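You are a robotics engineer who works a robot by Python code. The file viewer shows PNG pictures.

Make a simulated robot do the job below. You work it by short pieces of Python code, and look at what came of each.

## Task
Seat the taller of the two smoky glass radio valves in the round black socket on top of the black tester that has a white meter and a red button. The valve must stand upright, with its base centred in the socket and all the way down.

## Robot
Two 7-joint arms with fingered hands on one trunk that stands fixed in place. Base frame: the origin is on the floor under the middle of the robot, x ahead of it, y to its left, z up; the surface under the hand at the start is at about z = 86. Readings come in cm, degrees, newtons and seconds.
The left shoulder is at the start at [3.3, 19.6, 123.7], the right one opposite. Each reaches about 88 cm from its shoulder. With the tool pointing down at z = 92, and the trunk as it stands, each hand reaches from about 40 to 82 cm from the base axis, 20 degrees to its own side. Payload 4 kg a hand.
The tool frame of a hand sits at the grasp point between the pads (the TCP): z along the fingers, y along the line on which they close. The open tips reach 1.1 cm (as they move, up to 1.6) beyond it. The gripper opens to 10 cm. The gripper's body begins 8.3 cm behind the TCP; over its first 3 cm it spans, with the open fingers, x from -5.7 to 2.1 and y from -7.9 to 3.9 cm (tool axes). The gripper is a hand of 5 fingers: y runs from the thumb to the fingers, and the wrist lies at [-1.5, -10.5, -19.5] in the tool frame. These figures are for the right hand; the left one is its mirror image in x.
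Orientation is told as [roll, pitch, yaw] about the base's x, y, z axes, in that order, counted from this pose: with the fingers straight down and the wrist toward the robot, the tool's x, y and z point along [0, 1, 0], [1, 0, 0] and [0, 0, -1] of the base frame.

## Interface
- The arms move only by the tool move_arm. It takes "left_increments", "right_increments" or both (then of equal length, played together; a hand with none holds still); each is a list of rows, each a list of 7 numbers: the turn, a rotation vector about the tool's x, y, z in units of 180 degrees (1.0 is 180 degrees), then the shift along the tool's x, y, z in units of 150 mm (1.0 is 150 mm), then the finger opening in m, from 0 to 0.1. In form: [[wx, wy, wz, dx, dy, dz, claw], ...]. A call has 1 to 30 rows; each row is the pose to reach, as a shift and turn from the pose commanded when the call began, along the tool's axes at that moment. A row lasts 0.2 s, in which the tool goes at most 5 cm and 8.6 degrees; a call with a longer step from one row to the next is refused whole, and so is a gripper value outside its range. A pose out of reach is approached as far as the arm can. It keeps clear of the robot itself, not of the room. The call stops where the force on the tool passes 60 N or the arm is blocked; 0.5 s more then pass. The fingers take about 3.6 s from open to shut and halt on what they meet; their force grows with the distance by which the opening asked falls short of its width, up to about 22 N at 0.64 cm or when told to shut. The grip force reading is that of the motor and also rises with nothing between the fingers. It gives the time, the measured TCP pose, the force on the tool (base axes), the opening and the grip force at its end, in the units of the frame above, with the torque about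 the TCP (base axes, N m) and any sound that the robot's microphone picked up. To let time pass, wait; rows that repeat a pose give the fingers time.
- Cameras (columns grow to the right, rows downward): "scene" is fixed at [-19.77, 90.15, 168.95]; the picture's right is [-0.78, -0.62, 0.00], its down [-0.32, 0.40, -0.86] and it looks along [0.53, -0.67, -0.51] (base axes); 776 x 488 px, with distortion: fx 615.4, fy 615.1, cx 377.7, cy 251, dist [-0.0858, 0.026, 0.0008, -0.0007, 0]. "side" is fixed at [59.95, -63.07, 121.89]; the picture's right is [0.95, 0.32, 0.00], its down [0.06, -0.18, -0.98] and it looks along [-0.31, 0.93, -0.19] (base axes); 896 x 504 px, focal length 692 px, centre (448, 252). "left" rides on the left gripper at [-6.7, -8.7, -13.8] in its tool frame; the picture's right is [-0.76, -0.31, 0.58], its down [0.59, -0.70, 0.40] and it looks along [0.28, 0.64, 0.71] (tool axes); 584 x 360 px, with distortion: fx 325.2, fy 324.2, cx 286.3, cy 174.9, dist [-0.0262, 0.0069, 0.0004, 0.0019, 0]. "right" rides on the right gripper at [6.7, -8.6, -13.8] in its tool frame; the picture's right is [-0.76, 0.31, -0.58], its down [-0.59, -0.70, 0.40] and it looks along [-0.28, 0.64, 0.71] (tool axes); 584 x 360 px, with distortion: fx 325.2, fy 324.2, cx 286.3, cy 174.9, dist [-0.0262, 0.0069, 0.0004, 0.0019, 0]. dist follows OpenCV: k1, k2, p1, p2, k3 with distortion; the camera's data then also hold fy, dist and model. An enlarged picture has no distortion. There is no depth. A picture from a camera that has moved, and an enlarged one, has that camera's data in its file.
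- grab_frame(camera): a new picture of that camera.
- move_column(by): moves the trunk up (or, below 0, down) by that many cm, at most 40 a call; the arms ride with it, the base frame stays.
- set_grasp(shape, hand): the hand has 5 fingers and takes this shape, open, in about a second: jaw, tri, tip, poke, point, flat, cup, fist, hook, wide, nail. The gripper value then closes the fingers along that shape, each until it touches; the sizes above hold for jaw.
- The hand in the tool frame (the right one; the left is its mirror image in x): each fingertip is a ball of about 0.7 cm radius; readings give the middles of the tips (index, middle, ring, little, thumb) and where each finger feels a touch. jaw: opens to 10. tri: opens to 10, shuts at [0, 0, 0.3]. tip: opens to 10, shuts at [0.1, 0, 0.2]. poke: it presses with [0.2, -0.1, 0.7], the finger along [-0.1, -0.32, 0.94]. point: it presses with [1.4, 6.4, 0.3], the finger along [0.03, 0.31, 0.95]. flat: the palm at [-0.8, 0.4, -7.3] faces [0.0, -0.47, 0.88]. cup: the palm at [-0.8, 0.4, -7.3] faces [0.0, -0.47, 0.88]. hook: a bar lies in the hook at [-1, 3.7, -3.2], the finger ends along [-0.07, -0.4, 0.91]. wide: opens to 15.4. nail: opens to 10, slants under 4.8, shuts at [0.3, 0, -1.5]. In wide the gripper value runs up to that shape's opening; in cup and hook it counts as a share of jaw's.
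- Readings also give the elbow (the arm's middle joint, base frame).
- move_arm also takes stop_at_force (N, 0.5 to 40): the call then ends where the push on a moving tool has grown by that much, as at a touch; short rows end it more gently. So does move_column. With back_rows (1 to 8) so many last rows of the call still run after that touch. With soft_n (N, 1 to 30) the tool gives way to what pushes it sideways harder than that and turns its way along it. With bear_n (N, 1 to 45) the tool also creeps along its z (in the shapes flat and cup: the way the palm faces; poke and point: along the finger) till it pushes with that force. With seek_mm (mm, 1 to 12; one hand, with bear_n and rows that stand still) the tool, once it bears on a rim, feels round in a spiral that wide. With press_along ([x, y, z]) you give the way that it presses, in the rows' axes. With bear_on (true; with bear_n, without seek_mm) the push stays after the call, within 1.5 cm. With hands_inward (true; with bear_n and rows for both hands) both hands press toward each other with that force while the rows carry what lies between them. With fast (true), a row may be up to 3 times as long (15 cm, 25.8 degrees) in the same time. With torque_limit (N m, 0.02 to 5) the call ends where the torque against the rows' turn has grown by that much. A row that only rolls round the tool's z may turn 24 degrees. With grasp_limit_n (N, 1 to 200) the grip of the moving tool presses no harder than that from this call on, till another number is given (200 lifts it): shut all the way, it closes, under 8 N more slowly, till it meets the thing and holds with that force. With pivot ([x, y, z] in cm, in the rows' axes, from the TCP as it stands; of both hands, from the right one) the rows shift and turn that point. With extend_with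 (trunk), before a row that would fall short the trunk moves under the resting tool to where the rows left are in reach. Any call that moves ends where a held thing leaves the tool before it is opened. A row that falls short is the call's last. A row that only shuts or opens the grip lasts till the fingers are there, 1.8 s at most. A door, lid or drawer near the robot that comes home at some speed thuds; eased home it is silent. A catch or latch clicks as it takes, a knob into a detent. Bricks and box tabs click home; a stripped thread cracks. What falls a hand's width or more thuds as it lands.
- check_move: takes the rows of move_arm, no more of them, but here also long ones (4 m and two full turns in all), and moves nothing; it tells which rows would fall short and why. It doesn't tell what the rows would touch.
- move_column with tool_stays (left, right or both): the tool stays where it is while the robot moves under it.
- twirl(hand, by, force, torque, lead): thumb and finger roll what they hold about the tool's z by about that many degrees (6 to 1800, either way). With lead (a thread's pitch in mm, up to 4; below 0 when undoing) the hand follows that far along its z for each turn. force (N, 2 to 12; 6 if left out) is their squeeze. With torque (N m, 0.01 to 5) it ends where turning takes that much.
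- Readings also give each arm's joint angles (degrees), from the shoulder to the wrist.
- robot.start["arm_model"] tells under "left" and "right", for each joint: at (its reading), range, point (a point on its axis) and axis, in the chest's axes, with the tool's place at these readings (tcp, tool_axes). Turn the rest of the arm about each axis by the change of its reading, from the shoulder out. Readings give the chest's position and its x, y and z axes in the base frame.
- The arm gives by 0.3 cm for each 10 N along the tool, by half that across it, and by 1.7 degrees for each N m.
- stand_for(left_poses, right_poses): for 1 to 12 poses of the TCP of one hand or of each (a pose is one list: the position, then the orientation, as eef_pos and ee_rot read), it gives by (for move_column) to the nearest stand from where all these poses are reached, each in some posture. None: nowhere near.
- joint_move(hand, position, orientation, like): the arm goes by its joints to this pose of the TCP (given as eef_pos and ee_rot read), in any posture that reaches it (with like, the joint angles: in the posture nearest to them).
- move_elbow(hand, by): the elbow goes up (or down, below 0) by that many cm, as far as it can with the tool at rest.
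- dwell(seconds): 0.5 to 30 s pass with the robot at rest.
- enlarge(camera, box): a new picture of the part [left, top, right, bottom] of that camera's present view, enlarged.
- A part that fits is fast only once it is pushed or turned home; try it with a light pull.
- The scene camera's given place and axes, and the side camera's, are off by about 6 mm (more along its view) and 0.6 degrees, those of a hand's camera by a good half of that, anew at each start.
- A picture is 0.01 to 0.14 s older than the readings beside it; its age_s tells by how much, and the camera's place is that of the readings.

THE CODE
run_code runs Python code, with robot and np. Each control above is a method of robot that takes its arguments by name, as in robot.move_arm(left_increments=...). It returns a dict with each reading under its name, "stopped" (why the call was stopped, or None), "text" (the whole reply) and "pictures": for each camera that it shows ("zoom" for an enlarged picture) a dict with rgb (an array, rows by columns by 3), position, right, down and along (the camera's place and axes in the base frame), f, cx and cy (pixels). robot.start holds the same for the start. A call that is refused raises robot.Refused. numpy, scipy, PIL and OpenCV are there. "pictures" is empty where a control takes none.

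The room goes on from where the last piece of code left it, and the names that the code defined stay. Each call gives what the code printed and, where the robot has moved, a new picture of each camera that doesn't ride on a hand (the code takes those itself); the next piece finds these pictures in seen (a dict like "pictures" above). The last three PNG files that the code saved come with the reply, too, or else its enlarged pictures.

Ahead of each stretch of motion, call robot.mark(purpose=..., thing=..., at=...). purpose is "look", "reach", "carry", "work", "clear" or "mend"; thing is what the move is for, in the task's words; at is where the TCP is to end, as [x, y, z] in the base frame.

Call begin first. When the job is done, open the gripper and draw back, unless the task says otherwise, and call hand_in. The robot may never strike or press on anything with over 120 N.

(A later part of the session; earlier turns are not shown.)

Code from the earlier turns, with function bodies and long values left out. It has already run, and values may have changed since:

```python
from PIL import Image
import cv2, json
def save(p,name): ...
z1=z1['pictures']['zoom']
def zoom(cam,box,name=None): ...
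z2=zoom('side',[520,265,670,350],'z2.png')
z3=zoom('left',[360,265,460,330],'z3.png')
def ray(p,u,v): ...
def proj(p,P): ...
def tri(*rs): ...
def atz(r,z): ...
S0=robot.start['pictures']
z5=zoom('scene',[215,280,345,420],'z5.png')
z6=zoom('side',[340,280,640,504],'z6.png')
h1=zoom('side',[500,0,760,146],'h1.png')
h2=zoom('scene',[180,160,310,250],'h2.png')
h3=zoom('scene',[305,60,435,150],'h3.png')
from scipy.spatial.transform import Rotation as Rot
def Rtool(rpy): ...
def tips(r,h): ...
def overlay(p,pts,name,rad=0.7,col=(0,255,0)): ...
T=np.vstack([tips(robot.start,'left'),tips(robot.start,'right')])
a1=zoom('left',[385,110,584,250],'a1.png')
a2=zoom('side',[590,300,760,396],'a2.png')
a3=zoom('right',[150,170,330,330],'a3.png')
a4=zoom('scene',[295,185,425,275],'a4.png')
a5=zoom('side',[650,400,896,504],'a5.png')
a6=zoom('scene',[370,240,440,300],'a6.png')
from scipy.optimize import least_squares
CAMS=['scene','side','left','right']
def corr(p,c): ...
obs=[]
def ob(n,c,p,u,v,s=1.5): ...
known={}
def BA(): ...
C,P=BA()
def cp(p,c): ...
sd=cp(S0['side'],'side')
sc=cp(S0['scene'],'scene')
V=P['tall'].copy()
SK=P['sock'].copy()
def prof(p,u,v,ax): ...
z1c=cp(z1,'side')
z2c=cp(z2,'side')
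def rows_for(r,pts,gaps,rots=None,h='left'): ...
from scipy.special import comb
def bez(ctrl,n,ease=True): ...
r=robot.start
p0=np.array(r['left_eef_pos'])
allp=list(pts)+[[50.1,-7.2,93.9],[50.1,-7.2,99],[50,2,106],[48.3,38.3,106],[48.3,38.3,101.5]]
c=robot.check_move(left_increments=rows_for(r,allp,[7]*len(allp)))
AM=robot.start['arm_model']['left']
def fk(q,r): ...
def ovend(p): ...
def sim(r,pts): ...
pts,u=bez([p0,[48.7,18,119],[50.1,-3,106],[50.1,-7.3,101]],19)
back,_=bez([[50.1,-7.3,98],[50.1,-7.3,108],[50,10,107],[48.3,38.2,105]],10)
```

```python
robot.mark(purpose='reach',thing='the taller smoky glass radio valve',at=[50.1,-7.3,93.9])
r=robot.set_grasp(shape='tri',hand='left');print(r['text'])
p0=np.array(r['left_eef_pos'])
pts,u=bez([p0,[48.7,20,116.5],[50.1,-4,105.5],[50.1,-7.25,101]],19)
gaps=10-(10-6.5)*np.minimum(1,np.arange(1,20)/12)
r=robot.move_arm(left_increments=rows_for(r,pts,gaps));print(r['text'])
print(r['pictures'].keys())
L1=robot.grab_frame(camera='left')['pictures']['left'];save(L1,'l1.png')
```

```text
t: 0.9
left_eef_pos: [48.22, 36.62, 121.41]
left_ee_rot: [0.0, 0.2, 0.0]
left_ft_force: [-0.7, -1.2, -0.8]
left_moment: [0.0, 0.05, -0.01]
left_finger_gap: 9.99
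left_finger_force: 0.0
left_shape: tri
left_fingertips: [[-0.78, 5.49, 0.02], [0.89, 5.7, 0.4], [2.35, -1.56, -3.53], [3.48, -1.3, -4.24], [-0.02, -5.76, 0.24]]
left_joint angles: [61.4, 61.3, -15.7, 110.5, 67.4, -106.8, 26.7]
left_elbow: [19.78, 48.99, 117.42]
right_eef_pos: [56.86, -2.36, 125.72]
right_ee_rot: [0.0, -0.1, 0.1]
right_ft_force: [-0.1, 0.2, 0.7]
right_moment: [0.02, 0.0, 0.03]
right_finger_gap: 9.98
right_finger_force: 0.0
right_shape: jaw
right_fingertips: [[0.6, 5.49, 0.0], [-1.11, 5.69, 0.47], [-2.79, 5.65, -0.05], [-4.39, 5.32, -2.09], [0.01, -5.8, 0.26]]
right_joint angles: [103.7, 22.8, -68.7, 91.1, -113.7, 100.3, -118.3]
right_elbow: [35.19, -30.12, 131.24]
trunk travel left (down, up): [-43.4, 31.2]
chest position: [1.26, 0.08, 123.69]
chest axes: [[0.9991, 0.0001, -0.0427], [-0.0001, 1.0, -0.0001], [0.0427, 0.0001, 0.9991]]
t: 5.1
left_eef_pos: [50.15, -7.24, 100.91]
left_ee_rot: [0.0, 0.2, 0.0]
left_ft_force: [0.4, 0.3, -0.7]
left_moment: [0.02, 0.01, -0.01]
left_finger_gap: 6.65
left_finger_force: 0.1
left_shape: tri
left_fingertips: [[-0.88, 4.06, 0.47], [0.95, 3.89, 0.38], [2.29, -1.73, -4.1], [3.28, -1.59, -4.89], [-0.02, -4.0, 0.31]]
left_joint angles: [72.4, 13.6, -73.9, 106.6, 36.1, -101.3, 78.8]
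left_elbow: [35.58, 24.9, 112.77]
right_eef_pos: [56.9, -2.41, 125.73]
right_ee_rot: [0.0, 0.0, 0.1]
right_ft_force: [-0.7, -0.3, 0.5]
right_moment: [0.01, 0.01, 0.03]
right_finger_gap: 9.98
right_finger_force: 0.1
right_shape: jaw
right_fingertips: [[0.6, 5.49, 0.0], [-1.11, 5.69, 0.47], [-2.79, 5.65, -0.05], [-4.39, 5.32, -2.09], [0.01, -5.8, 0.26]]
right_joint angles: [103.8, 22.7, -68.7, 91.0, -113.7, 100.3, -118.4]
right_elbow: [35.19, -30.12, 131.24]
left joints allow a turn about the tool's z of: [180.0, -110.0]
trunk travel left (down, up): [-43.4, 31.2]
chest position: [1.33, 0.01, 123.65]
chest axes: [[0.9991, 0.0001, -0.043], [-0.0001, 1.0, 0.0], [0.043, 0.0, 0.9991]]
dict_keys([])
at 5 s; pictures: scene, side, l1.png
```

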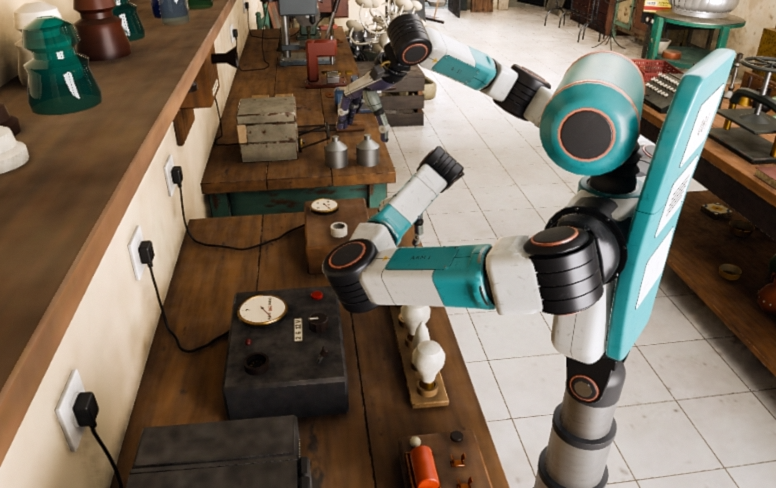

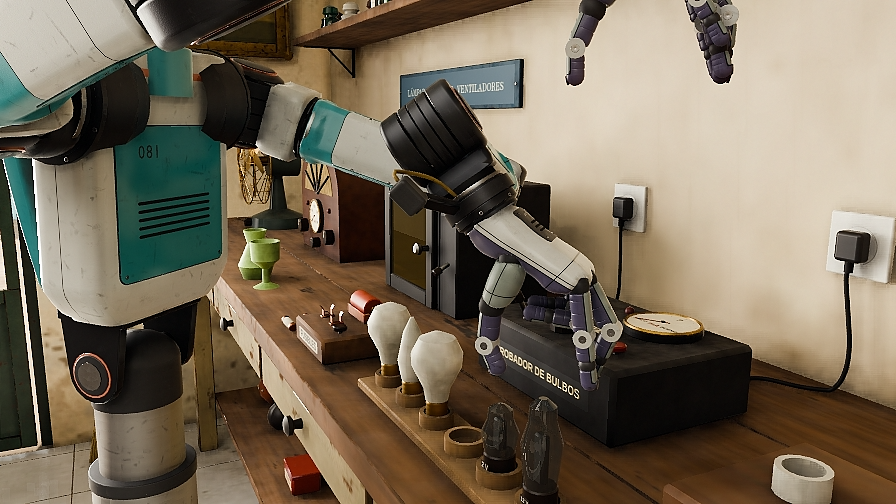

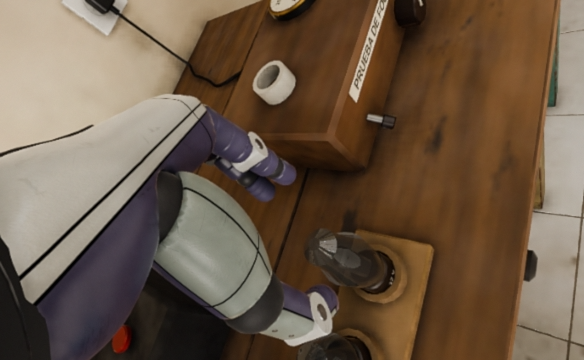

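```python
r1=r
b1=zoom('left',[285,210,425,315],'b1.png')
b2=zoom('side',[440,290,660,430],'b2.png')
b3=zoom('left',[230,45,410,156],'b3.png')
T1=tips(r,'left')
overlay(cp(b2,'side'),T1,'b2.png')
print(proj(cp(b2,'side'),T1).round(1))
PROF=[(0,0.42),(0.8,1.21),(2.03,1.28),(4.2,1.88),(8.25,1.57),(11.15,1.57)]
def circ(c,rad,ax=(0,0,1),n=48):
    ax=np.array(ax,float);ax/=np.linalg.norm(ax);e1=np.cross(ax,[0,1,0]);e1/=np.linalg.norm(e1);e2=np.cross(ax,e1)
    t=np.linspace(0,2*np.pi,n,endpoint=False)
    return np.array(c)+rad*(np.cos(t)[:,None]*e1+np.sin(t)[:,None]*e2)
def dots(p,sets,name):
    im=p['rgb'].copy()
    for pts_,col in sets:
        for uv in proj(p,pts_): cv2.circle(im,(int(round(uv[0])),int(round(uv[1]))),1,col,-1)
    Image.fromarray(im).save(name)
def vpts(top,ax=(0,0,1)):
    ax=np.array(ax,float);ax/=np.linalg.norm(ax)
    return np.vstack([circ(np.array(top)-d*ax,rad,ax,24) for d,rad in PROF])
dots(cp(b1,'left'),[(vpts(V),(0,255,0))],'b1.png')
print(proj(cp(b1,'left'),V),[proj(cp(b3,'left'),P[k]).round(1) for k in ('wring','tog','bc2')])
```

```text
[[597.1 343. ]
 [599.3 310.7]
 [380.7  89.9]
 [395.3  49.1]
 [263.3 282.6]]
[150.6698688  118.91792813] [array([122.4,  98.9]), array([517.8, 245.7]), array([312.6, 281.3])]
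at 5 s; pictures: b3.png, b2.png, b1.png
```

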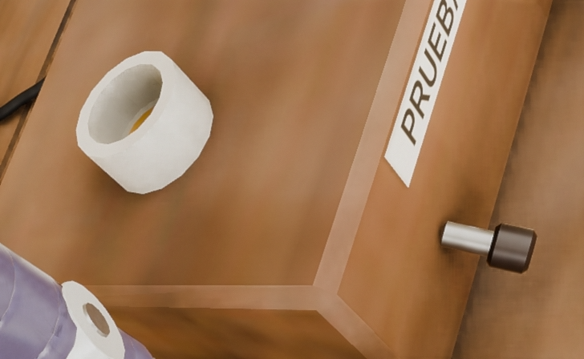

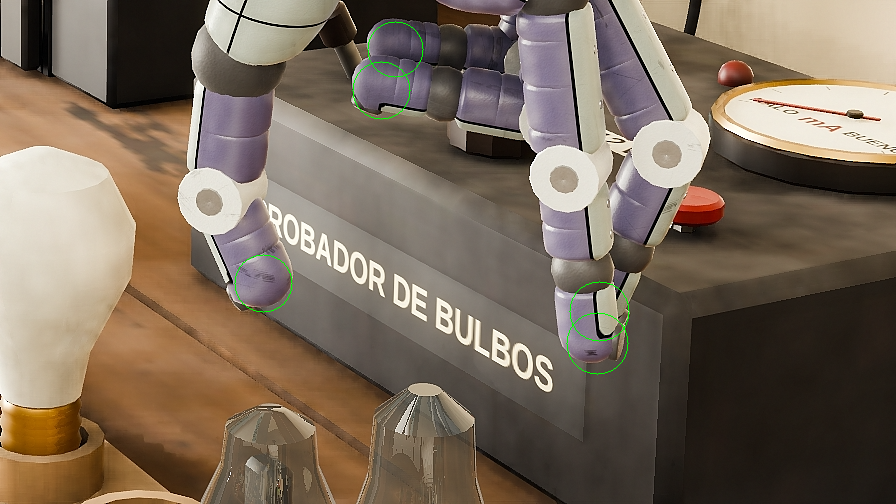

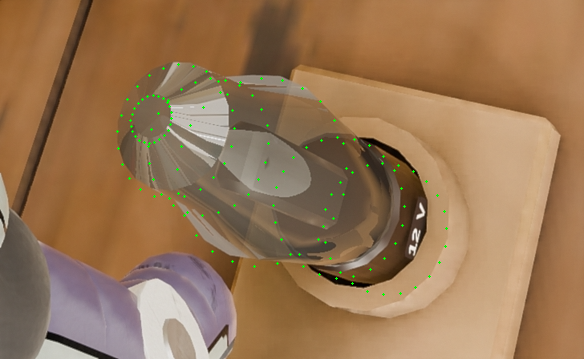

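```python
ob('tall','left',b1,151,118);ob('wring','left',b3,124,103);ob('tog','left',b3,513,248,3);ob('bc2','left',b3,314,286,2)
C,P=BA();V=P['tall'].copy();SK=P['sock'].copy()
def brief(r):
    print('stopped:',r['stopped'])
    for l in r['text'].split('\n'):
        if not l.startswith('right'): print(l)
G=np.array([V[0],V[1],94.1])
robot.mark(purpose='reach',thing='the taller smoky glass radio valve',at=G.round(2).tolist())
p0=np.array(r['left_eef_pos'])
pts,u=bez([p0,[G[0],G[1],99],G],7)
gaps=np.array([6.5,6.2,5.9,5.6,5.3,5.0,5.0])
r=robot.move_arm(left_increments=rows_for(r,list(pts)+[G,G],list(gaps)+[0,0]),grasp_limit_n=8);brief(r)
L2=robot.grab_frame(camera='left')['pictures']['left'];save(L2,'l2.png')
c1=zoom('side',[420,340,680,504],'c1.png')
```

```text
scene [-0.04  0.14 -0.89 -0.23  0.23  0.16]
side [-0.08  0.08  0.17  0.14  0.21 -0.14]
left [ 0.    0.27 -0.44 -0.17 -0.01  0.11]
right [ 0.09 -0.04  0.1   0.03  0.08 -0.02]
bc1 [71.98  0.7  94.04] [0.13 0.19 0.15]
bc2 [ 60.73 -10.57  94.1 ] [0.11 0.12 0.11]
btn [54.32 16.24 96.26] [0.1  0.13 0.09]
hub [59.28 26.87 96.59] [0.1  0.12 0.09]
hub2 [ 82.17 -16.47  95.6 ] [0.3  0.29 0.28]
lab1 [53.05 24.13 95.17] [0.1  0.13 0.09]
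lab2 [52.1  23.17 95.18] [0.1  0.13 0.09]
lamp [54.7  34.93 95.27] [0.1  0.11 0.1 ]
short [45.14 -2.13 95.2 ] [0.11 0.16 0.11]
sock [48.32 38.47 96.59] [0.1  0.11 0.1 ]
tall [50.12 -7.03 98.36] [0.1  0.11 0.09]
tc [69.33 25.01 95.06] [0.12 0.13 0.12]
tog [ 62.08 -15.46  88.37] [0.15 0.13 0.16]
wring [70.24 -8.82 96.18] [0.11 0.12 0.11]
rms 0.27105380159941883 []
stopped: None
t: 9.6
left_eef_pos: [50.18, -7.01, 94.15]
left_ee_rot: [0.0, 0.1, 0.0]
left_ft_force: [0.2, 0.9, 0.0]
left_mean force: [0.24, 0.2, -0.13]
left_moment: [0.02, -0.05, 0.03]
left_finger_gap: 2.74
left_finger_force: 7.8
left_shape: tri
left_fingertips: [[-0.8, 2.04, 0.46], [0.83, 1.88, 0.37], [2.29, -1.93, -5.46], [3.23, -1.76, -6.2], [-0.11, -2.51, 0.4]]
left_touch: [[-0.73, 1.49, 0.4], [0.7, 1.45, 0.37], -, -, [-0.17, -2.0, 0.17]]
left_joint angles: [67.0, 14.8, -78.8, 104.4, 30.0, -94.8, 80.4]
left_elbow: [34.29, 25.62, 109.71]
left joints allow a turn about the tool's z of: [220.0, -100.0]
trunk travel left (down, up): [-43.4, 31.2]
chest position: [1.35, 0.05, 123.7]
chest axes: [[0.9991, 0.0001, -0.0427], [-0.0001, 1.0, 0.0], [0.0427, 0.0, 0.9991]]
at 10 s; pictures: scene, side, l2.png, c1.png
```

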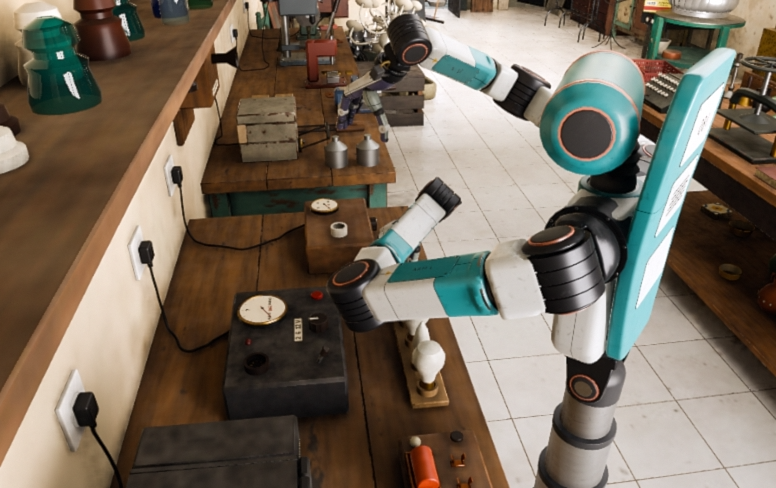

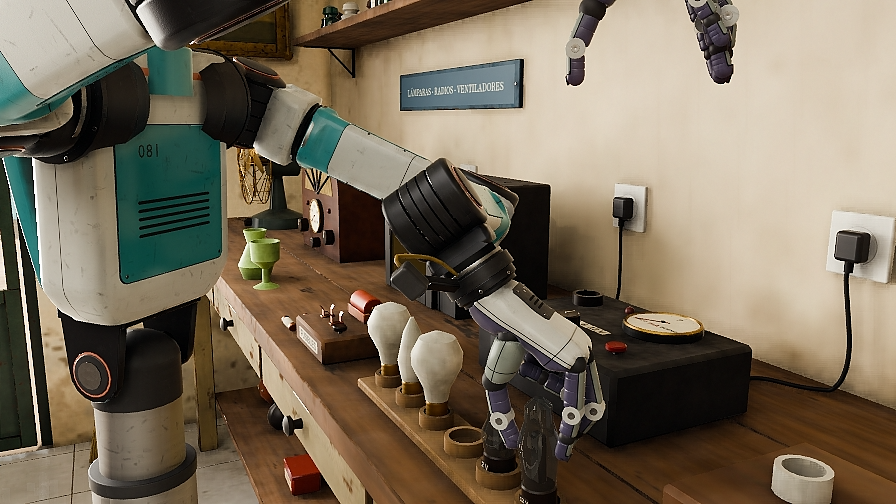

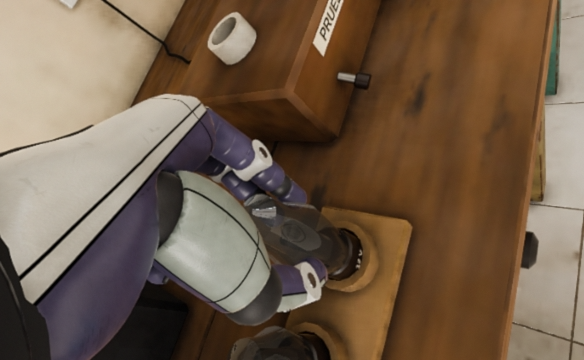

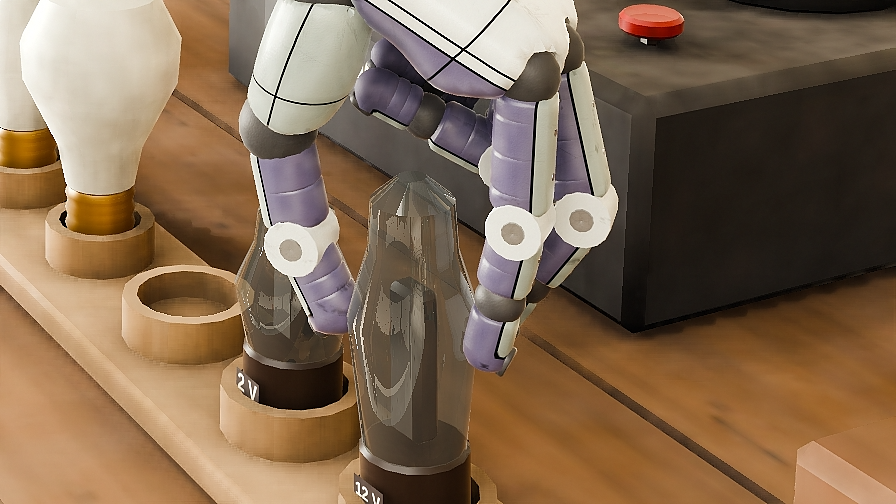

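```python
r2=r
robot.mark(purpose='carry',thing='the taller smoky glass radio valve',at=[48.35,38.47,102.2])
r=robot.move_column(by=13);brief(r);r3=r
d1=zoom('left',[230,170,390,290],'d1.png')
d2=zoom('side',[430,235,690,400],'d2.png')
p0=np.array(r['left_eef_pos'])
pts,u=bez([p0,[49.6,10,108],[48.4,38,108.5],[48.35,38.47,105.0]],19)
sim(r,list(pts)+[[48.35,38.47,102.2]])
```

```text
stopped: None
t: 11.8
left_eef_pos: [50.1, -7.17, 107.25]
left_ee_rot: [0.0, 0.3, 0.0]
left_ft_force: [-0.6, 0.9, -0.9]
left_moment: [0.01, 0.03, -0.01]
left_finger_gap: 2.68
left_finger_force: 7.7
left_shape: tri
left_fingertips: [[-0.8, 2.04, 0.46], [0.83, 1.88, 0.37], [2.26, -1.86, -5.55], [3.23, -1.76, -6.2], [0.03, -2.54, 0.31]]
left_touch: [[-0.71, 1.58, 0.34], [0.74, 1.44, 0.29], -, -, [-0.08, -2.02, 0.27]]
left_joint angles: [44.9, 6.0, -55.4, 102.6, 9.8, -101.8, 57.1]
left_elbow: [27.7, 20.61, 113.11]
trunk travel left (down, up): [-56.4, 18.2]
chest position: [0.42, -0.05, 136.74]
chest axes: [[1.0, 0.0001, -0.0094], [-0.0001, 1.0, -0.0001], [0.0094, 0.0001, 1.0]]
[ 50.1  -6.9 107.3] elbow [ 27.6  20.9 113.3] oven 30.5 [  45.    6.  -55.  103.   10. -102.   57.]
[ 50.1  -5.9 107.3] elbow [ 27.4  21.7 113.2] oven 29.7 [  44.    8.  -55.  104.   10. -102.   57.]
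[ 50.   -4.4 107.4] elbow [ 27.2  23.  113.1] oven 28.3 [  44.   10.  -54.  106.   11. -102.   56.]
[ 49.9  -2.3 107.4] elbow [ 26.7  24.8 112.9] oven 26.5 [  43.   13.  -53.  109.   12. -102.   55.]
[ 49.9   0.3 107.5] elbow [ 26.   27.  112.8] oven 24.2 [  42.   16.  -51.  112.   14. -101.   54.]
[ 49.8   3.3 107.6] elbow [ 25.1  29.5 112.9] oven 21.6 [  41.   21.  -48.  115.   16. -100.   53.]
[ 49.6   6.7 107.7] elbow [ 23.9  32.3 113.1] oven 18.7 [ 39.  25. -46. 117.  19. -99.  51.]
[ 49.5  10.3 107.8] elbow [ 22.4  35.2 113.5] oven 15.8 [ 37.  30. -42. 119.  22. -97.  49.]
[ 49.4  14.  107.8] elbow [ 20.6  38.1 114.2] oven 13.1 [ 35.  36. -39. 121.  25. -94.  48.]
[ 49.2  17.9 107.8] elbow [ 18.7  40.9 115.2] oven 11.3 [ 32.  41. -35. 122.  29. -90.  45.]
[ 49.1  21.6 107.7] elbow [ 16.6  43.5 116.4] oven 10.7 [ 29.  47. -31. 122.  33. -86.  43.]
[ 48.9  25.2 107.6] elbow [ 14.5  45.6 117.8] oven 11.4 [ 26.  52. -28. 121.  37. -82.  41.]
[ 48.8  28.6 107.4] elbow [ 12.7  47.4 119.3] oven 12.6 [ 23.  56. -24. 119.  41. -77.  38.]
[ 48.7  31.6 107.2] elbow [ 11.1  48.8 120.7] oven 13.7 [ 20.  60. -21. 117.  44. -73.  36.]
[ 48.5  34.2 106.8] elbow [  9.8  49.8 122. ] oven 14.5 [ 17.  63. -19. 115.  47. -69.  34.]
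[ 48.5  36.2 106.4] elbow [  8.9  50.4 122.9] oven 14.9 [ 15.  66. -18. 113.  49. -65.  32.]
[ 48.4  37.6 105.9] elbow [  8.3  50.8 123.5] oven 15.0 [ 13.  67. -17. 112.  50. -63.  30.]
[ 48.4  38.4 105.3] elbow [  8.   50.9 123.6] oven 14.7 [ 12.  67. -16. 111.  51. -61.  29.]
[ 48.4  38.5 105. ] elbow [  7.9  50.9 123.6] oven 14.6 [ 12.  67. -16. 110.  51. -61.  29.]
[ 48.4  38.5 102.2] elbow [  7.7  50.4 122.3] oven 12.9 [ 10.  65. -18. 108.  48. -58.  29.]
at 12 s; pictures: scene, side, d1.png, d2.png
```

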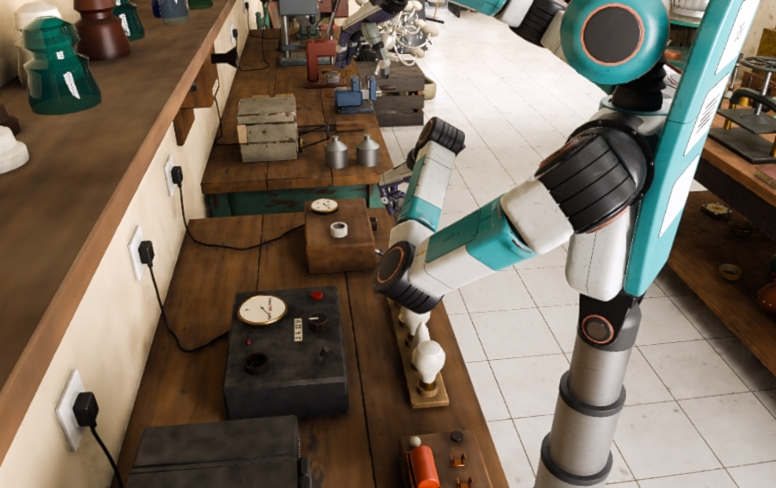

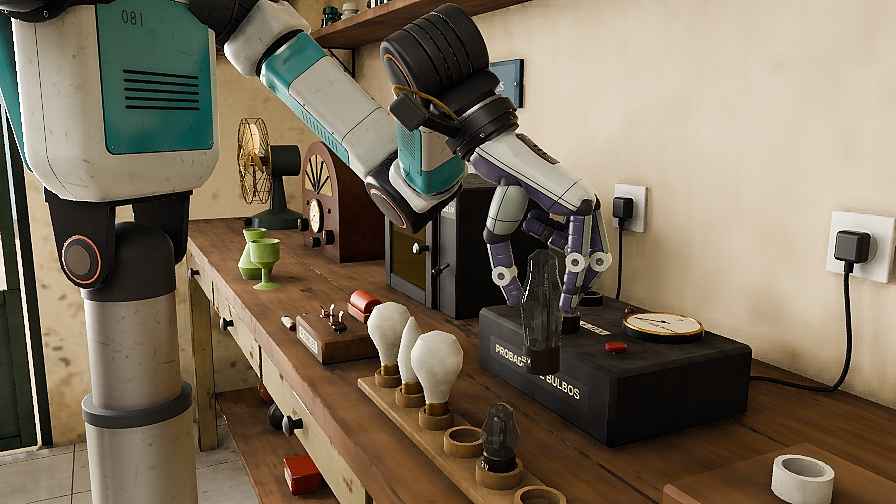

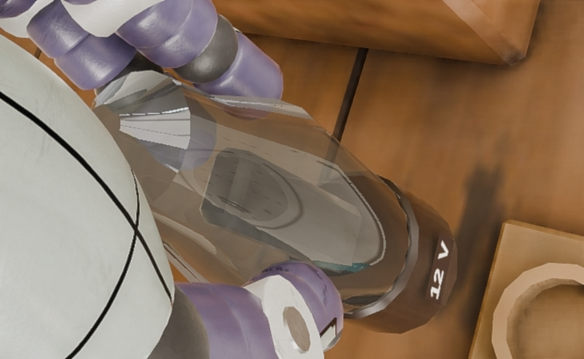

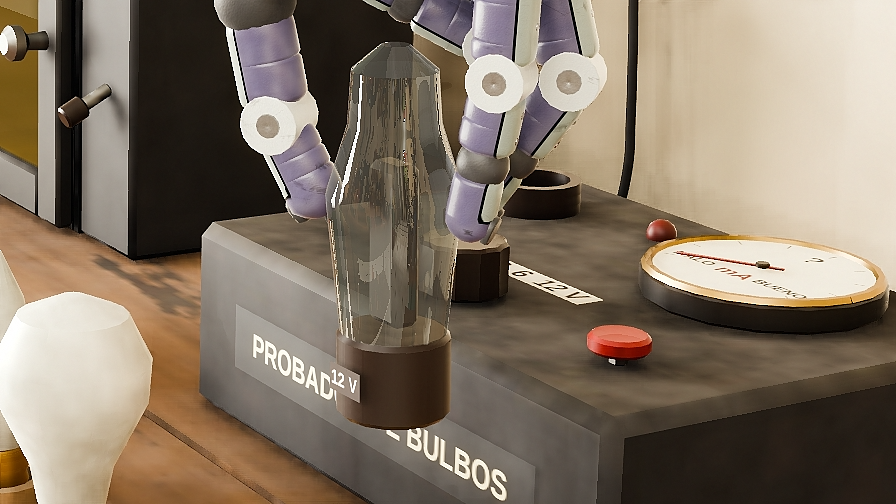

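```python
e1=zoom('side',[470,240,620,325],'e1.png')
e2=zoom('side',[470,300,620,385],'e2.png')
e3=zoom('left',[245,180,375,290],'e3.png')
R2=Rtool(r2['left_ee_rot']);R3=Rtool(r3['left_ee_rot'])
top_t=R2.T@(V-np.array(r2['left_eef_pos']));print(top_t)
top3=np.array(r3['left_eef_pos'])+R3@top_t;ax3=R3@np.array([0,0,-1.])
for e,c,n in((e1,'side','e1'),(e2,'side','e2'),(e3,'left','e3')):
    dots(cp(e,c),[(vpts(top3,ax3),(0,255,0))],n+'.png')
im=Image.open('e3.png');im.resize((im.width*2,im.height*2),Image.LANCZOS).save('e3.png')
```

```text
[-0.02317077 -0.06273319 -4.20498061]
at 12 s; pictures: e1.png, e2.png, e3.png
```

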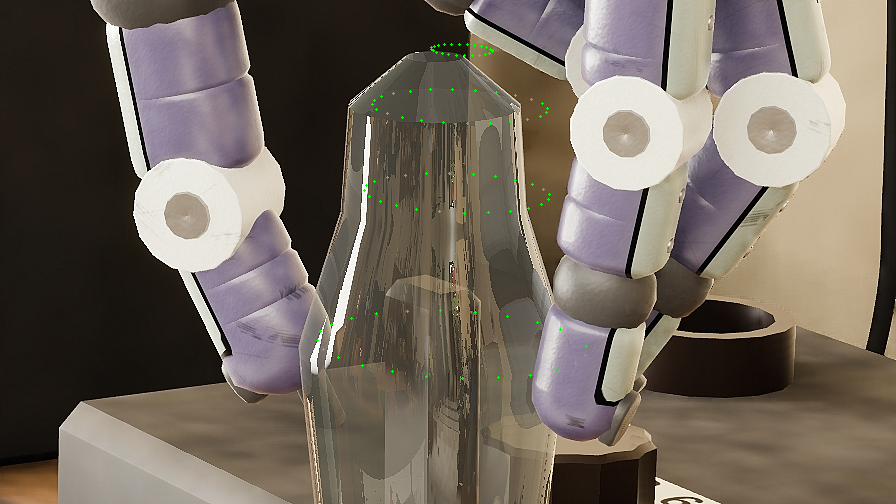

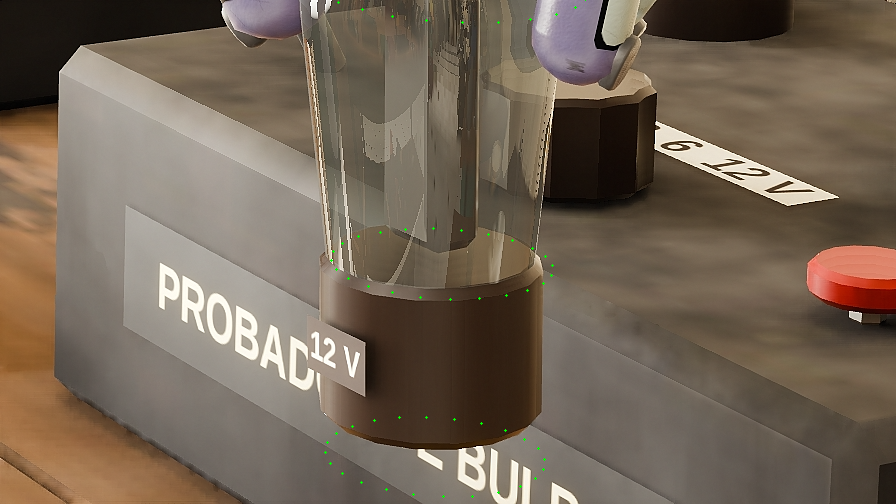

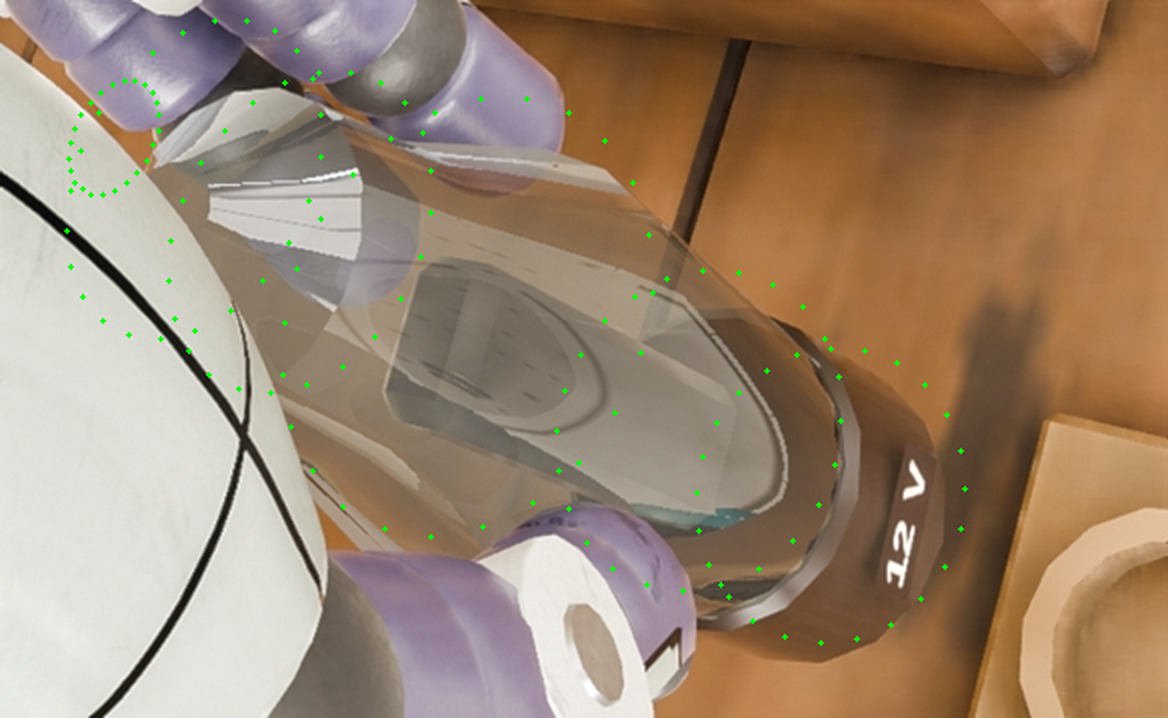

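```python
def cdist(p,c,rad,ax,uv):
    q=proj(p,circ(c,rad,ax,180));a=q;b=np.roll(q,-1,0);ab=b-a
    t=np.clip(((np.array(uv)-a)*ab).sum(1)/(ab*ab).sum(1),0,1)
    d=np.linalg.norm(a+ab*t[:,None]-uv,axis=1).min()
    return d*(-1 if cv2.pointPolygonTest(q.astype(np.float32),(float(uv[0]),float(uv[1])),False)>0 else 1)
E1,E2,E3=cp(e1,'side'),cp(e2,'side'),cp(e3,'left')
h=lambda l:[((u-.5)/2,(v-.5)/2) for u,v in l]
data=[(E1,'top',[(405,56),(466,56),(435,51)]),(E1,'sh',[(348,105),(521,108),(435,123)]),
(E2,'bt',[(320,266),(543,272),(432,303)]),(E2,'bb',[(321,405),(541,411),(431,445)]),
(E3,'top',h([(210,205)])),(E3,'sh',h([(361,180),(361,228),(355,258),(336,307),(325,110),(280,88)])),
(E3,'bt',h([(860,435),(857,495),(830,555),(788,605),(735,628),(838,378)])),
(E3,'bb',h([(820,661),(872,644),(913,600),(938,545),(942,490),(925,425),(893,378)])),(E3,'bu',h([(560,152),(608,170)]))]
def vres(x):
    top=x[:3];ax=np.array([x[3],x[4],1.]);ax/=np.linalg.norm(ax)
    M={'top':(0,.42),'sh':(x[7],1.21),'bu':(4.2,1.88),'bt':(x[5],1.57),'bb':(x[6],1.57)}
    return np.array([cdist(p,top-M[k][0]*ax,M[k][1],ax,uv) for p,k,l in data for uv in l])
s=least_squares(vres,np.r_[top3+[-.35,-.1,0],-.02,0,8.3,10.4,.8],loss='soft_l1',f_scale=2)
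print(s.x.round(3),s.fun.round(1))
topw=s.x[:3];axw=np.r_[s.x[3:5],1];axw/=np.linalg.norm(axw);LEN=s.x[6]+0.13
basew=topw-LEN*axw
print('tilt deg',np.degrees(s.x[3:5]),'base',basew,'rel',basew-r3['left_eef_pos'])
ax_t=R3.T@axw;base_t=R3.T@(basew-np.array(r3['left_eef_pos']));print(ax_t,base_t)
```

```text
[ 49.457  -7.201 111.268  -0.035  -0.013   8.316  10.401   0.756] [-0.8 18.   4.4 -0.9 15.5 -7.8 -2.2  9.  -8.7 -2.8  6.3 -8.5  5.5  1.4  0.9  0.5  0.1 -0.2 -1.7  1.1  1.4  0.6  2.8  2.3 -1.5  3.1  4.2  1.9  1.1 -0.   0.2
  2.5 -1.6  0.6]
tilt deg [-2.02542152 -0.74871555] base [ 49.82887165  -7.06373271 100.74430848] rel [-0.27112835  0.10626729 -6.50569152]
[-0.01305828 -0.04055696 -0.99909189] [ 0.10626729 -0.23706107  6.50702196]
at 12 s; pictures: none, as the robot has not moved
```

```python
# outline data: (cam, pic, state, ring, kind, value)
vd=[]
def ext(c,p,st,ring,**k):
    for kind,val in k.items(): vd.append((c,p,st,ring,kind,val))
def onr(c,p,st,ring,l):
    for uv in l: vd.append((c,p,st,ring,'pt',uv))
ext('side',e1,'held','top',l=405,r=466,t=51);ext('side',e1,'held','sh',l=348,r=521,b=123);ext('side',e1,'held','bu',l=299)
ext('side',e2,'held','bt',l=320,r=543,b=303);ext('side',e2,'held','bb',l=321,r=541,b=445)
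onr('left',e3,'held','top',h([(210,205)]));onr('left',e3,'held','sh',h([(361,180),(361,228),(355,258),(336,307),(325,110),(280,88)]))
onr('left',e3,'held','bt',h([(860,435),(857,495),(830,555),(788,605),(735,628),(838,378)]))
onr('left',e3,'held','bb',h([(820,661),(872,644),(913,600),(938,545),(942,490),(925,425),(893,378)]));onr('left',e3,'held','bu',h([(560,152),(608,170)]))
def JBA(states):
    names=sorted({o[0] for o in obs});idx={n:i for i,n in enumerate(names)}
    P0=[P[n] if n in P else (known[n][0] if n in known else tri(*[ray(o[2],o[3],o[4]) for o in obs if o[0]==n])[0]) for n in names]
    sig=np.array([[.4,.4,.7,.4,.4,.4]]*2+[[.22,.22,.35,.22,.22,.22]]*2);sn=list(states)
    n0=24+3*len(names);pr0=np.array([.8,4.2,8.3,10.4,.42,1.21,1.88,1.57]);ps=np.array([.08,.1,.1,.5,.03,.02,.02,.02])
    def res(x):
        Cx=x[:24].reshape(4,6);Px=x[24:n0].reshape(-1,3);pr=x[n0:n0+8];S=x[n0+8:].reshape(-1,5);r=[];cache={}
        def cc(c,p):
            if id(p) not in cache: cache[id(p)]=corr(p,Cx[CAMS.index(c)])
            return cache[id(p)]
        M={'top':(0,pr[4]),'sh':(pr[0],pr[5]),'bu':(pr[1],pr[6]),'bt':(pr[2],pr[7]),'bb':(pr[3],pr[7])}
        for c,p,st,ring,kind,val in vd:
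            s_=S[sn.index(st)];ax=np.r_[s_[3:5],1];ax/=np.linalg.norm(ax);cen=s_[:3]-M[ring][0]*ax
            if kind=='pt': r.append(cdist(cc(c,p),cen,M[ring][1],ax,val)/2)
            else:
                q=proj(cc(c,p),circ(cen,M[ring][1],ax,120))
                r.append(({'l':q[:,0].min(),'r':q[:,0].max(),'t':q[:,1].min(),'b':q[:,1].max()}[kind]-val)/1.5)
        for n,c,p,u,v,s in obs: r+=list((proj(cc(c,p),Px[idx[n]])-[u,v])/s)
        for n in names:
            if n in known: r+=list((Px[idx[n]]-known[n][0])/known[n][1])
        return np.r_[r,(Cx/sig).ravel(),(pr-pr0)/ps]
    x0=np.r_[np.ravel([C[c] for c in CAMS]),np.ravel(P0),pr0,np.ravel([states[k] for k in sn])]
    s=least_squares(res,x0,max_nfev=12)
    sdv=np.sqrt(np.diag(np.linalg.inv(s.jac.T@s.jac)))
    Cn=dict(zip(CAMS,s.x[:24].reshape(4,6)));Pn=dict(zip(names,s.x[24:n0].reshape(-1,3)))
    for c in Cn: print(c,Cn[c].round(2))
    print('res valve',s.fun[:len(vd)].round(1),'max other',abs(s.fun[len(vd):]).max().round(1))
    print('profile',s.x[n0:n0+8].round(2),'sock',Pn['sock'].round(2),'tall',Pn['tall'].round(2))
    S=dict(zip(sn,s.x[n0+8:].reshape(-1,5)));print(S,sdv[n0+8:].round(3))
    return Cn,Pn,s.x[n0:n0+8],S
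C,P,PR,ST=JBA({'held':np.r_[top3+[-.35,-.1,0],-.02,0]})
SK=P['sock'].copy();LEN=PR[3]+.13
topw=ST['held'][:3];axw=np.r_[ST['held'][3:5],1];axw/=np.linalg.norm(axw);basew=topw-LEN*axw
print('tilt deg',np.degrees(ST['held'][3:5]),'base',basew,'rel',basew-r3['left_eef_pos'])
ax_t=R3.T@axw;base_t=R3.T@(basew-np.array(r3['left_eef_pos']));print(ax_t,base_t)
```

```text
scene [-0.04  0.43 -0.53 -0.08  0.17  0.36]
side [-0.15  0.27  0.16  0.16  0.32 -0.59]
left [-0.14  0.06 -0.32 -0.21  0.11  0.11]
right [ 0.14 -0.1   0.21  0.1   0.13 -0.01]
res valve [-0.6 -0.3 -0.1 -0.1  0.3  0.6 -0.1 -0.1 -0.1  0.3 -0.9  0.1  0.3  0.7  0.4  0.2  0.1 -0.  -0.2 -0.5  0.3  0.3 -0.3  0.6  0.4 -0.8  0.5  1.1  0.1 -0.1 -0.4
  0.1  1.5 -0.1  0.4] max other 2.4
profile [ 0.71  4.21  8.24 10.32  0.42  1.2   1.88  1.58] sock [48.52 38.43 96.62] tall [50.35 -7.05 98.32]
{'held': array([ 49.7429811 ,  -7.1962198 , 111.22127447,  -0.02796533,  -0.01247763])} [0.06  0.119 0.07  0.003 0.004]
tilt deg [-1.60229562 -0.71491549] base [ 50.0351277   -7.06586925 100.77453369] rel [-0.0648723   0.10413075 -6.47546631]
[-0.01247178 -0.03318536 -0.9993714 ] [ 0.10413075 -0.03096611  6.47571721]
at 12 s; pictures: none, as the robot has not moved
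```

```python
def upright(R,ax_t):
    a=R@ax_t;v=np.cross(a,[0,0,1.]);return Rot.from_rotvec(v/np.linalg.norm(v)*np.arcsin(np.linalg.norm(v))).as_matrix()@R
def slerp(Ra,Rb,u):
    w=Rot.from_matrix(Ra.T@Rb).as_rotvec();return [Ra@Rot.from_rotvec(w*t).as_matrix() for t in u]
Rg=upright(R3,ax_t)
H=SK+[0,0,1.2]-Rg@base_t;print(H)
robot.mark(purpose='carry',thing='the taller smoky glass radio valve',at=(H-[0,0,2.6]).round(2).tolist())
p0=np.array(r['left_eef_pos'])
pts,u=bez([p0,[49.6,10,108],[H[0],H[1]-0.5,108.5],H],20)
r=robot.move_arm(left_increments=rows_for(r,pts,[0]*len(pts),slerp(R3,Rg,u)));brief(r);r4=r
f1=zoom('side',[513,235,663,320],'f1.png')
f2=zoom('scene',[190,295,320,385],'f2.png')
f3=zoom('left',[290,215,400,305],'f3.png')
im=Image.open('f3.png');im.resize((im.width*2,im.height*2),Image.LANCZOS).save('f3.png')
```

```text
[ 48.76664995  38.40862936 104.29656221]
stopped: None
t: 16.1
left_eef_pos: [48.8, 38.51, 104.16]
left_ee_rot: [-0.8, 1.4, -0.1]
left_ft_force: [0.1, -0.7, -0.1]
left_moment: [0.01, 0.04, 0.01]
left_finger_gap: 2.68
left_finger_force: 8.1
left_shape: tri
left_fingertips: [[-0.8, 2.04, 0.46], [0.83, 1.88, 0.37], [2.26, -1.86, -5.55], [3.23, -1.76, -6.2], [0.03, -2.54, 0.31]]
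left_touch: [[-0.68, 1.46, 0.39], [0.77, 1.33, 0.33], -, -, [-0.1, -1.99, 0.31]]
left_joint angles: [15.4, 67.5, -20.8, 108.1, 52.4, -60.0, 28.7]
left_elbow: [9.07, 50.84, 124.12]
left joints allow a turn about the tool's z of: [180.0, -150.0]
trunk travel left (down, up): [-56.4, 18.2]
chest position: [0.4, -0.04, 136.71]
chest axes: [[1.0, 0.0, -0.0092], [0.0, 1.0, -0.0002], [0.0092, 0.0002, 1.0]]
at 16 s; pictures: scene, side, f1.png, f2.png, f3.png
```

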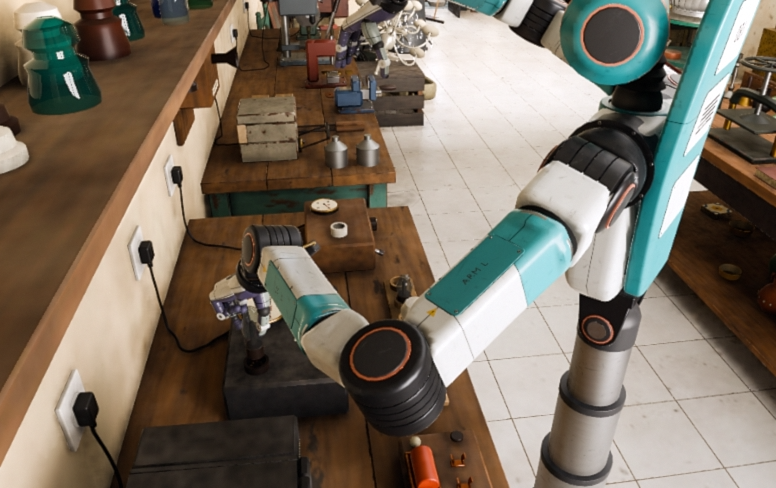

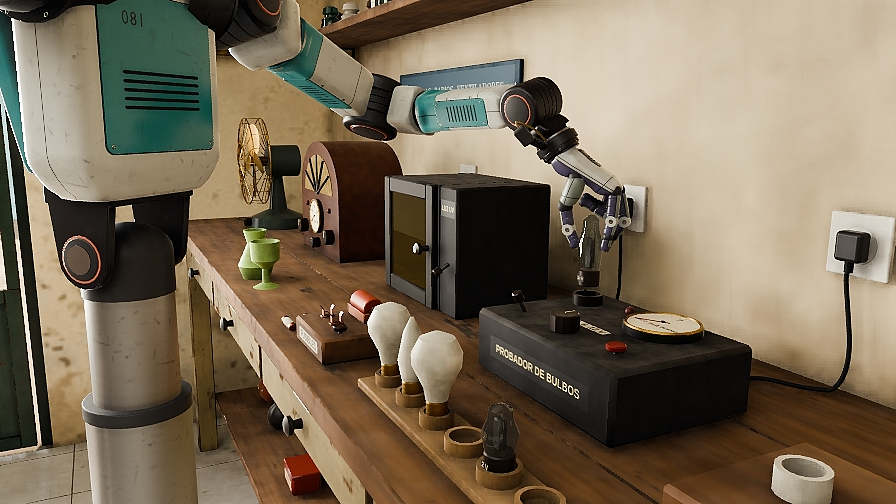

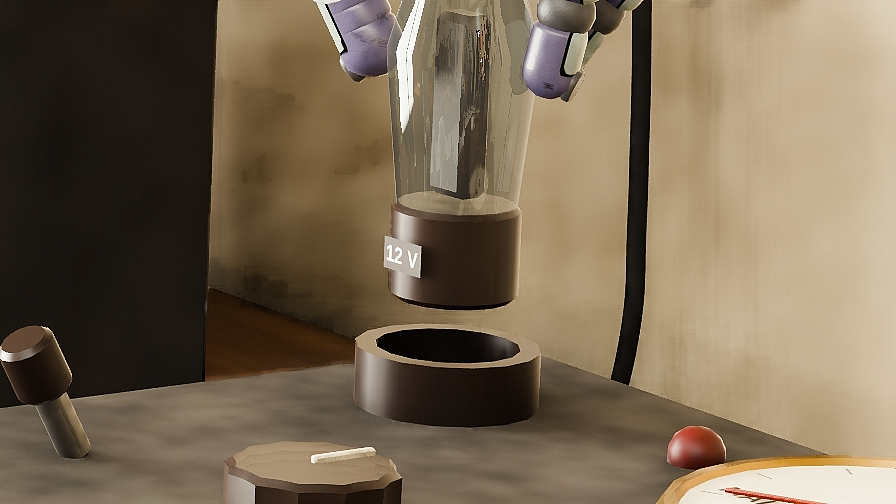

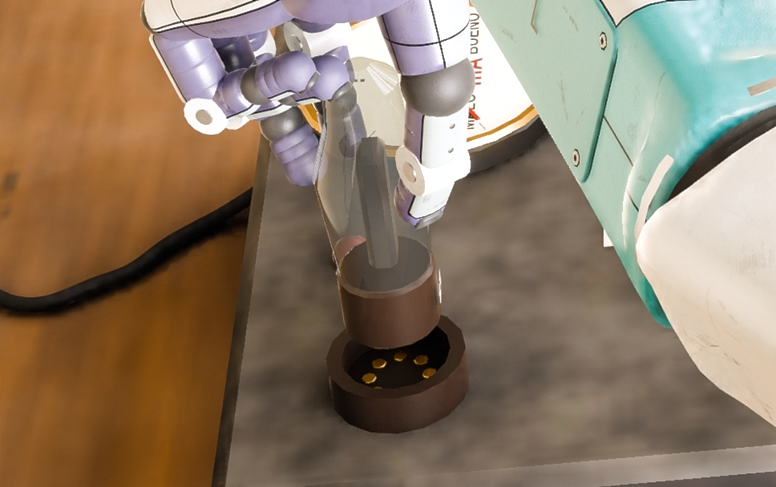

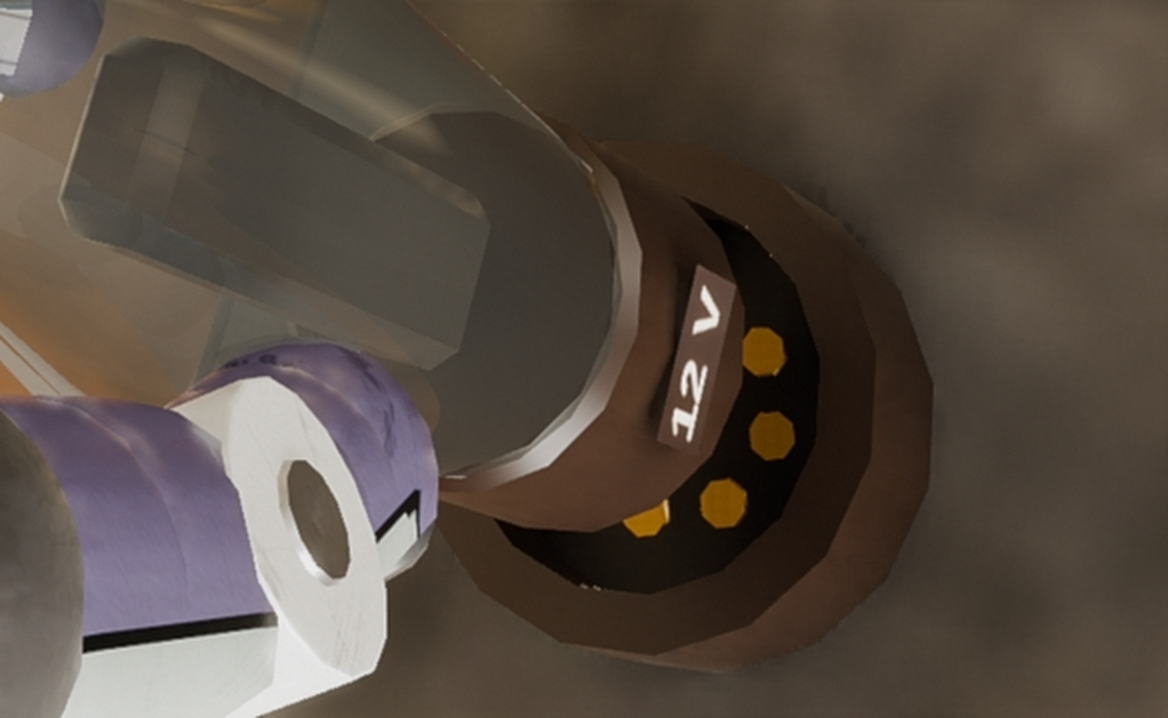

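```python
f4=zoom('side',[500,200,690,307],'f4.png')
F1,F2,F3=cp(f1,'side'),cp(f2,'scene'),cp(f3,'left')
R4=Rtool(r4['left_ee_rot']);b4=np.array(r4['left_eef_pos'])+R4@base_t;print('predicted base',b4,R4@ax_t)
def e_(p,c,rad,ax,**k):
    q=proj(p,circ(c,rad,ax,120));m={'l':q[:,0].min(),'r':q[:,0].max(),'t':q[:,1].min(),'b':q[:,1].max()}
    return [m[a]-b for a,b in k.items()]
def shifted(p,d): q=dict(p);q['cx']=p['cx']+d[0];q['cy']=p['cy']+d[1];return q
Z=(0,0,1)
def dres(x):
    bb=x[:3];ax=np.r_[x[3:5],1];ax/=np.linalg.norm(ax);bt=bb+2.08*ax
    A,B,D=shifted(F1,x[5:7]),shifted(F2,x[7:9]),shifted(F3,x[9:11]);r_=[]
    r_+=e_(A,SK,2.27,Z,l=355.5,r=541,t=323.5,b=368)+e_(A,bb,1.58,ax,l=388.5,r=519,b=305)+e_(A,bt,1.58,ax,l=390,r=521.5)
    r_+=e_(B,SK,2.27,Z,l=326,r=466.5,b=400)+e_(B,bb,1.58,ax,l=343.5,r=440,b=349)+e_(B,bt,1.58,ax,l=339,r=436)
    r_+=[cdist(D,SK,1.79,Z,uv)/2 for uv in h([(748,228),(798,290),(820,360),(815,440),(780,512),(722,570),(655,593),(585,586),(520,545)])]
    r_+=[cdist(D,SK,2.29,Z,uv)/2 for uv in h([(876,350),(870,450),(830,550),(750,625),(655,655),(560,643),(480,590),(780,183),(700,145)])]
    r_+=[cdist(D,bb,1.59,ax,uv)/2 for uv in h([(600,531),(660,505),(712,455),(742,390),(743,315),(722,243),(683,197),(537,528)])]
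    r_+=[cdist(D,bt,1.59,ax,uv)/2 for uv in h([(641,253),(634,335),(603,410),(548,467),(490,489),(618,182)])]
    return np.r_[r_,(x[3:5]-(R4@ax_t)[:2])/0.008]
s=least_squares(dres,np.r_[b4+[0,0,.13],np.zeros(8)]);print(s.x.round(3),s.fun.round(1))
off=s.x[:3]-[0,0,.13]-SK;print('base - socket rim',off,'tilt',np.degrees(s.x[3:5]))
```

```text
predicted base [48.61083137 38.52403566 97.68615001] [-0.00875416  0.00149812  0.99996056]
[48.589 38.312 98.066 -0.013 -0.001  0.809  0.043 -0.356  1.089 -3.161  0.104] [ 0.5 -0.2 -0.1 -0.1  0.1 -1.2  0.1  1.3 -0.5  0.5 -1.  -0.2  0.6  1.5  0.2 -1.5 -0.1 -0.6 -0.4 -0.1 -0.  -0.5  0.2 -0.1 -0.7 -2.  -0.2 -0.7  0.1  0.1 -0.2
 -0.2 -0.8 -0.8 -1.4  0.4  0.5  0.9  1.1 -0.1  0.1 -0.5 -0.6 -0.1 -0.7 -0.2  0.2 -0.8 -0.2 -0.6 -0.3]
base - socket rim [ 0.06807394 -0.12029026  1.31178234] tilt [-0.76829401 -0.06285986]
at 16 s; pictures: f4.png
```

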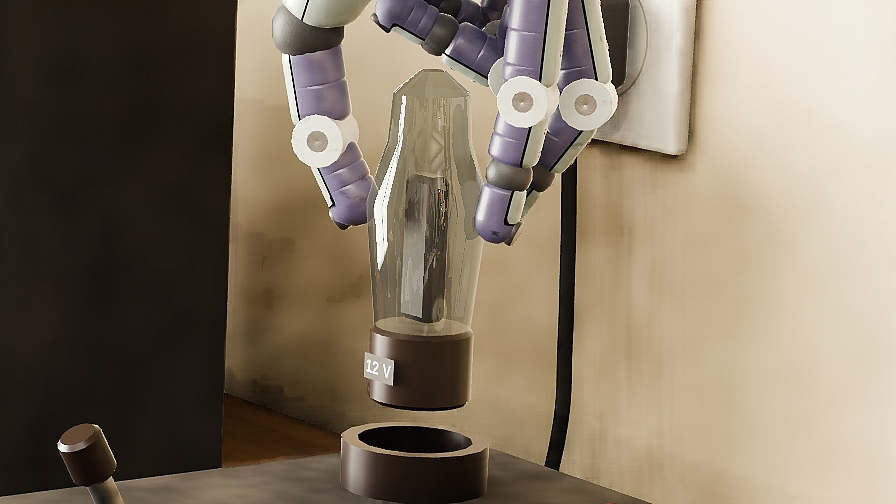

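```python
p4=np.array(r4['left_eef_pos'])
R5=Rot.from_rotvec([0,np.radians(0.65),0]).as_matrix()@R4
dz=np.array([0.35,0.8,1.2,1.55,1.85,2.1,2.3,2.45,2.6,2.72,2.84,2.96,3.08,3.2]);uu=np.minimum(1,dz/0.8)
rots=slerp(R4,R5,uu)
pts=[b4+np.array([-off[0]*t,-off[1]*t,-d])-Rr@base_t for d,t,Rr in zip(dz,uu,rots)]
robot.mark(purpose='carry',thing='the taller valve into the round black socket',at=np.round(pts[9],2).tolist())
r=robot.move_arm(left_increments=rows_for(r,pts,[0]*len(pts),rots),stop_at_force=4);brief(r);r5=r
g1=zoom('side',[513,235,663,320],'g1.png')
g2=zoom('scene',[190,295,320,385],'g2.png')
g3=zoom('left',[290,215,400,305],'g3.png')
im=Image.open('g3.png');im.resize((im.width*2,im.height*2),Image.LANCZOS).save('g3.png')
```

```text
stopped: stopped in row 10 (left hand): the force on the tool changed by as much as was asked; the commanded pose now lies on the row's line, as far along as the tool got
t: 18.6
left_eef_pos: [48.87, 38.61, 101.85]
left_ee_rot: [-0.7, 2.0, -0.1]
left_ft_force: [-0.6, 0.4, 1.2]
left_moment: [0.01, -0.02, 0.0]
left_finger_gap: 2.71
left_finger_force: 8.0
left_shape: tri
left_fingertips: [[-0.83, 1.84, 0.4], [0.83, 1.88, 0.37], [2.26, -1.86, -5.55], [3.23, -1.76, -6.2], [0.03, -2.54, 0.31]]
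left_touch: [[-0.7, 1.39, 0.4], [0.73, 1.34, 0.3], -, -, [-0.11, -1.94, 0.23]]
left_joint angles: [14.9, 65.6, -22.1, 105.9, 50.8, -58.6, 27.8]
left_elbow: [8.75, 50.52, 122.7]
left joints allow a turn about the tool's z of: [180.0, -80.0]
trunk travel left (down, up): [-56.4, 18.3]
chest position: [0.27, 0.08, 136.67]
chest axes: [[1.0, -0.0002, -0.0089], [0.0002, 1.0, 0.0], [0.0089, 0.0, 1.0]]
stopped in row 10 (left hand): the force on the tool changed by as much as was asked; the commanded pose now lies on the row's line, as far along as the tool got
at 19 s; pictures: scene, side, g1.png, g2.png, g3.png
```

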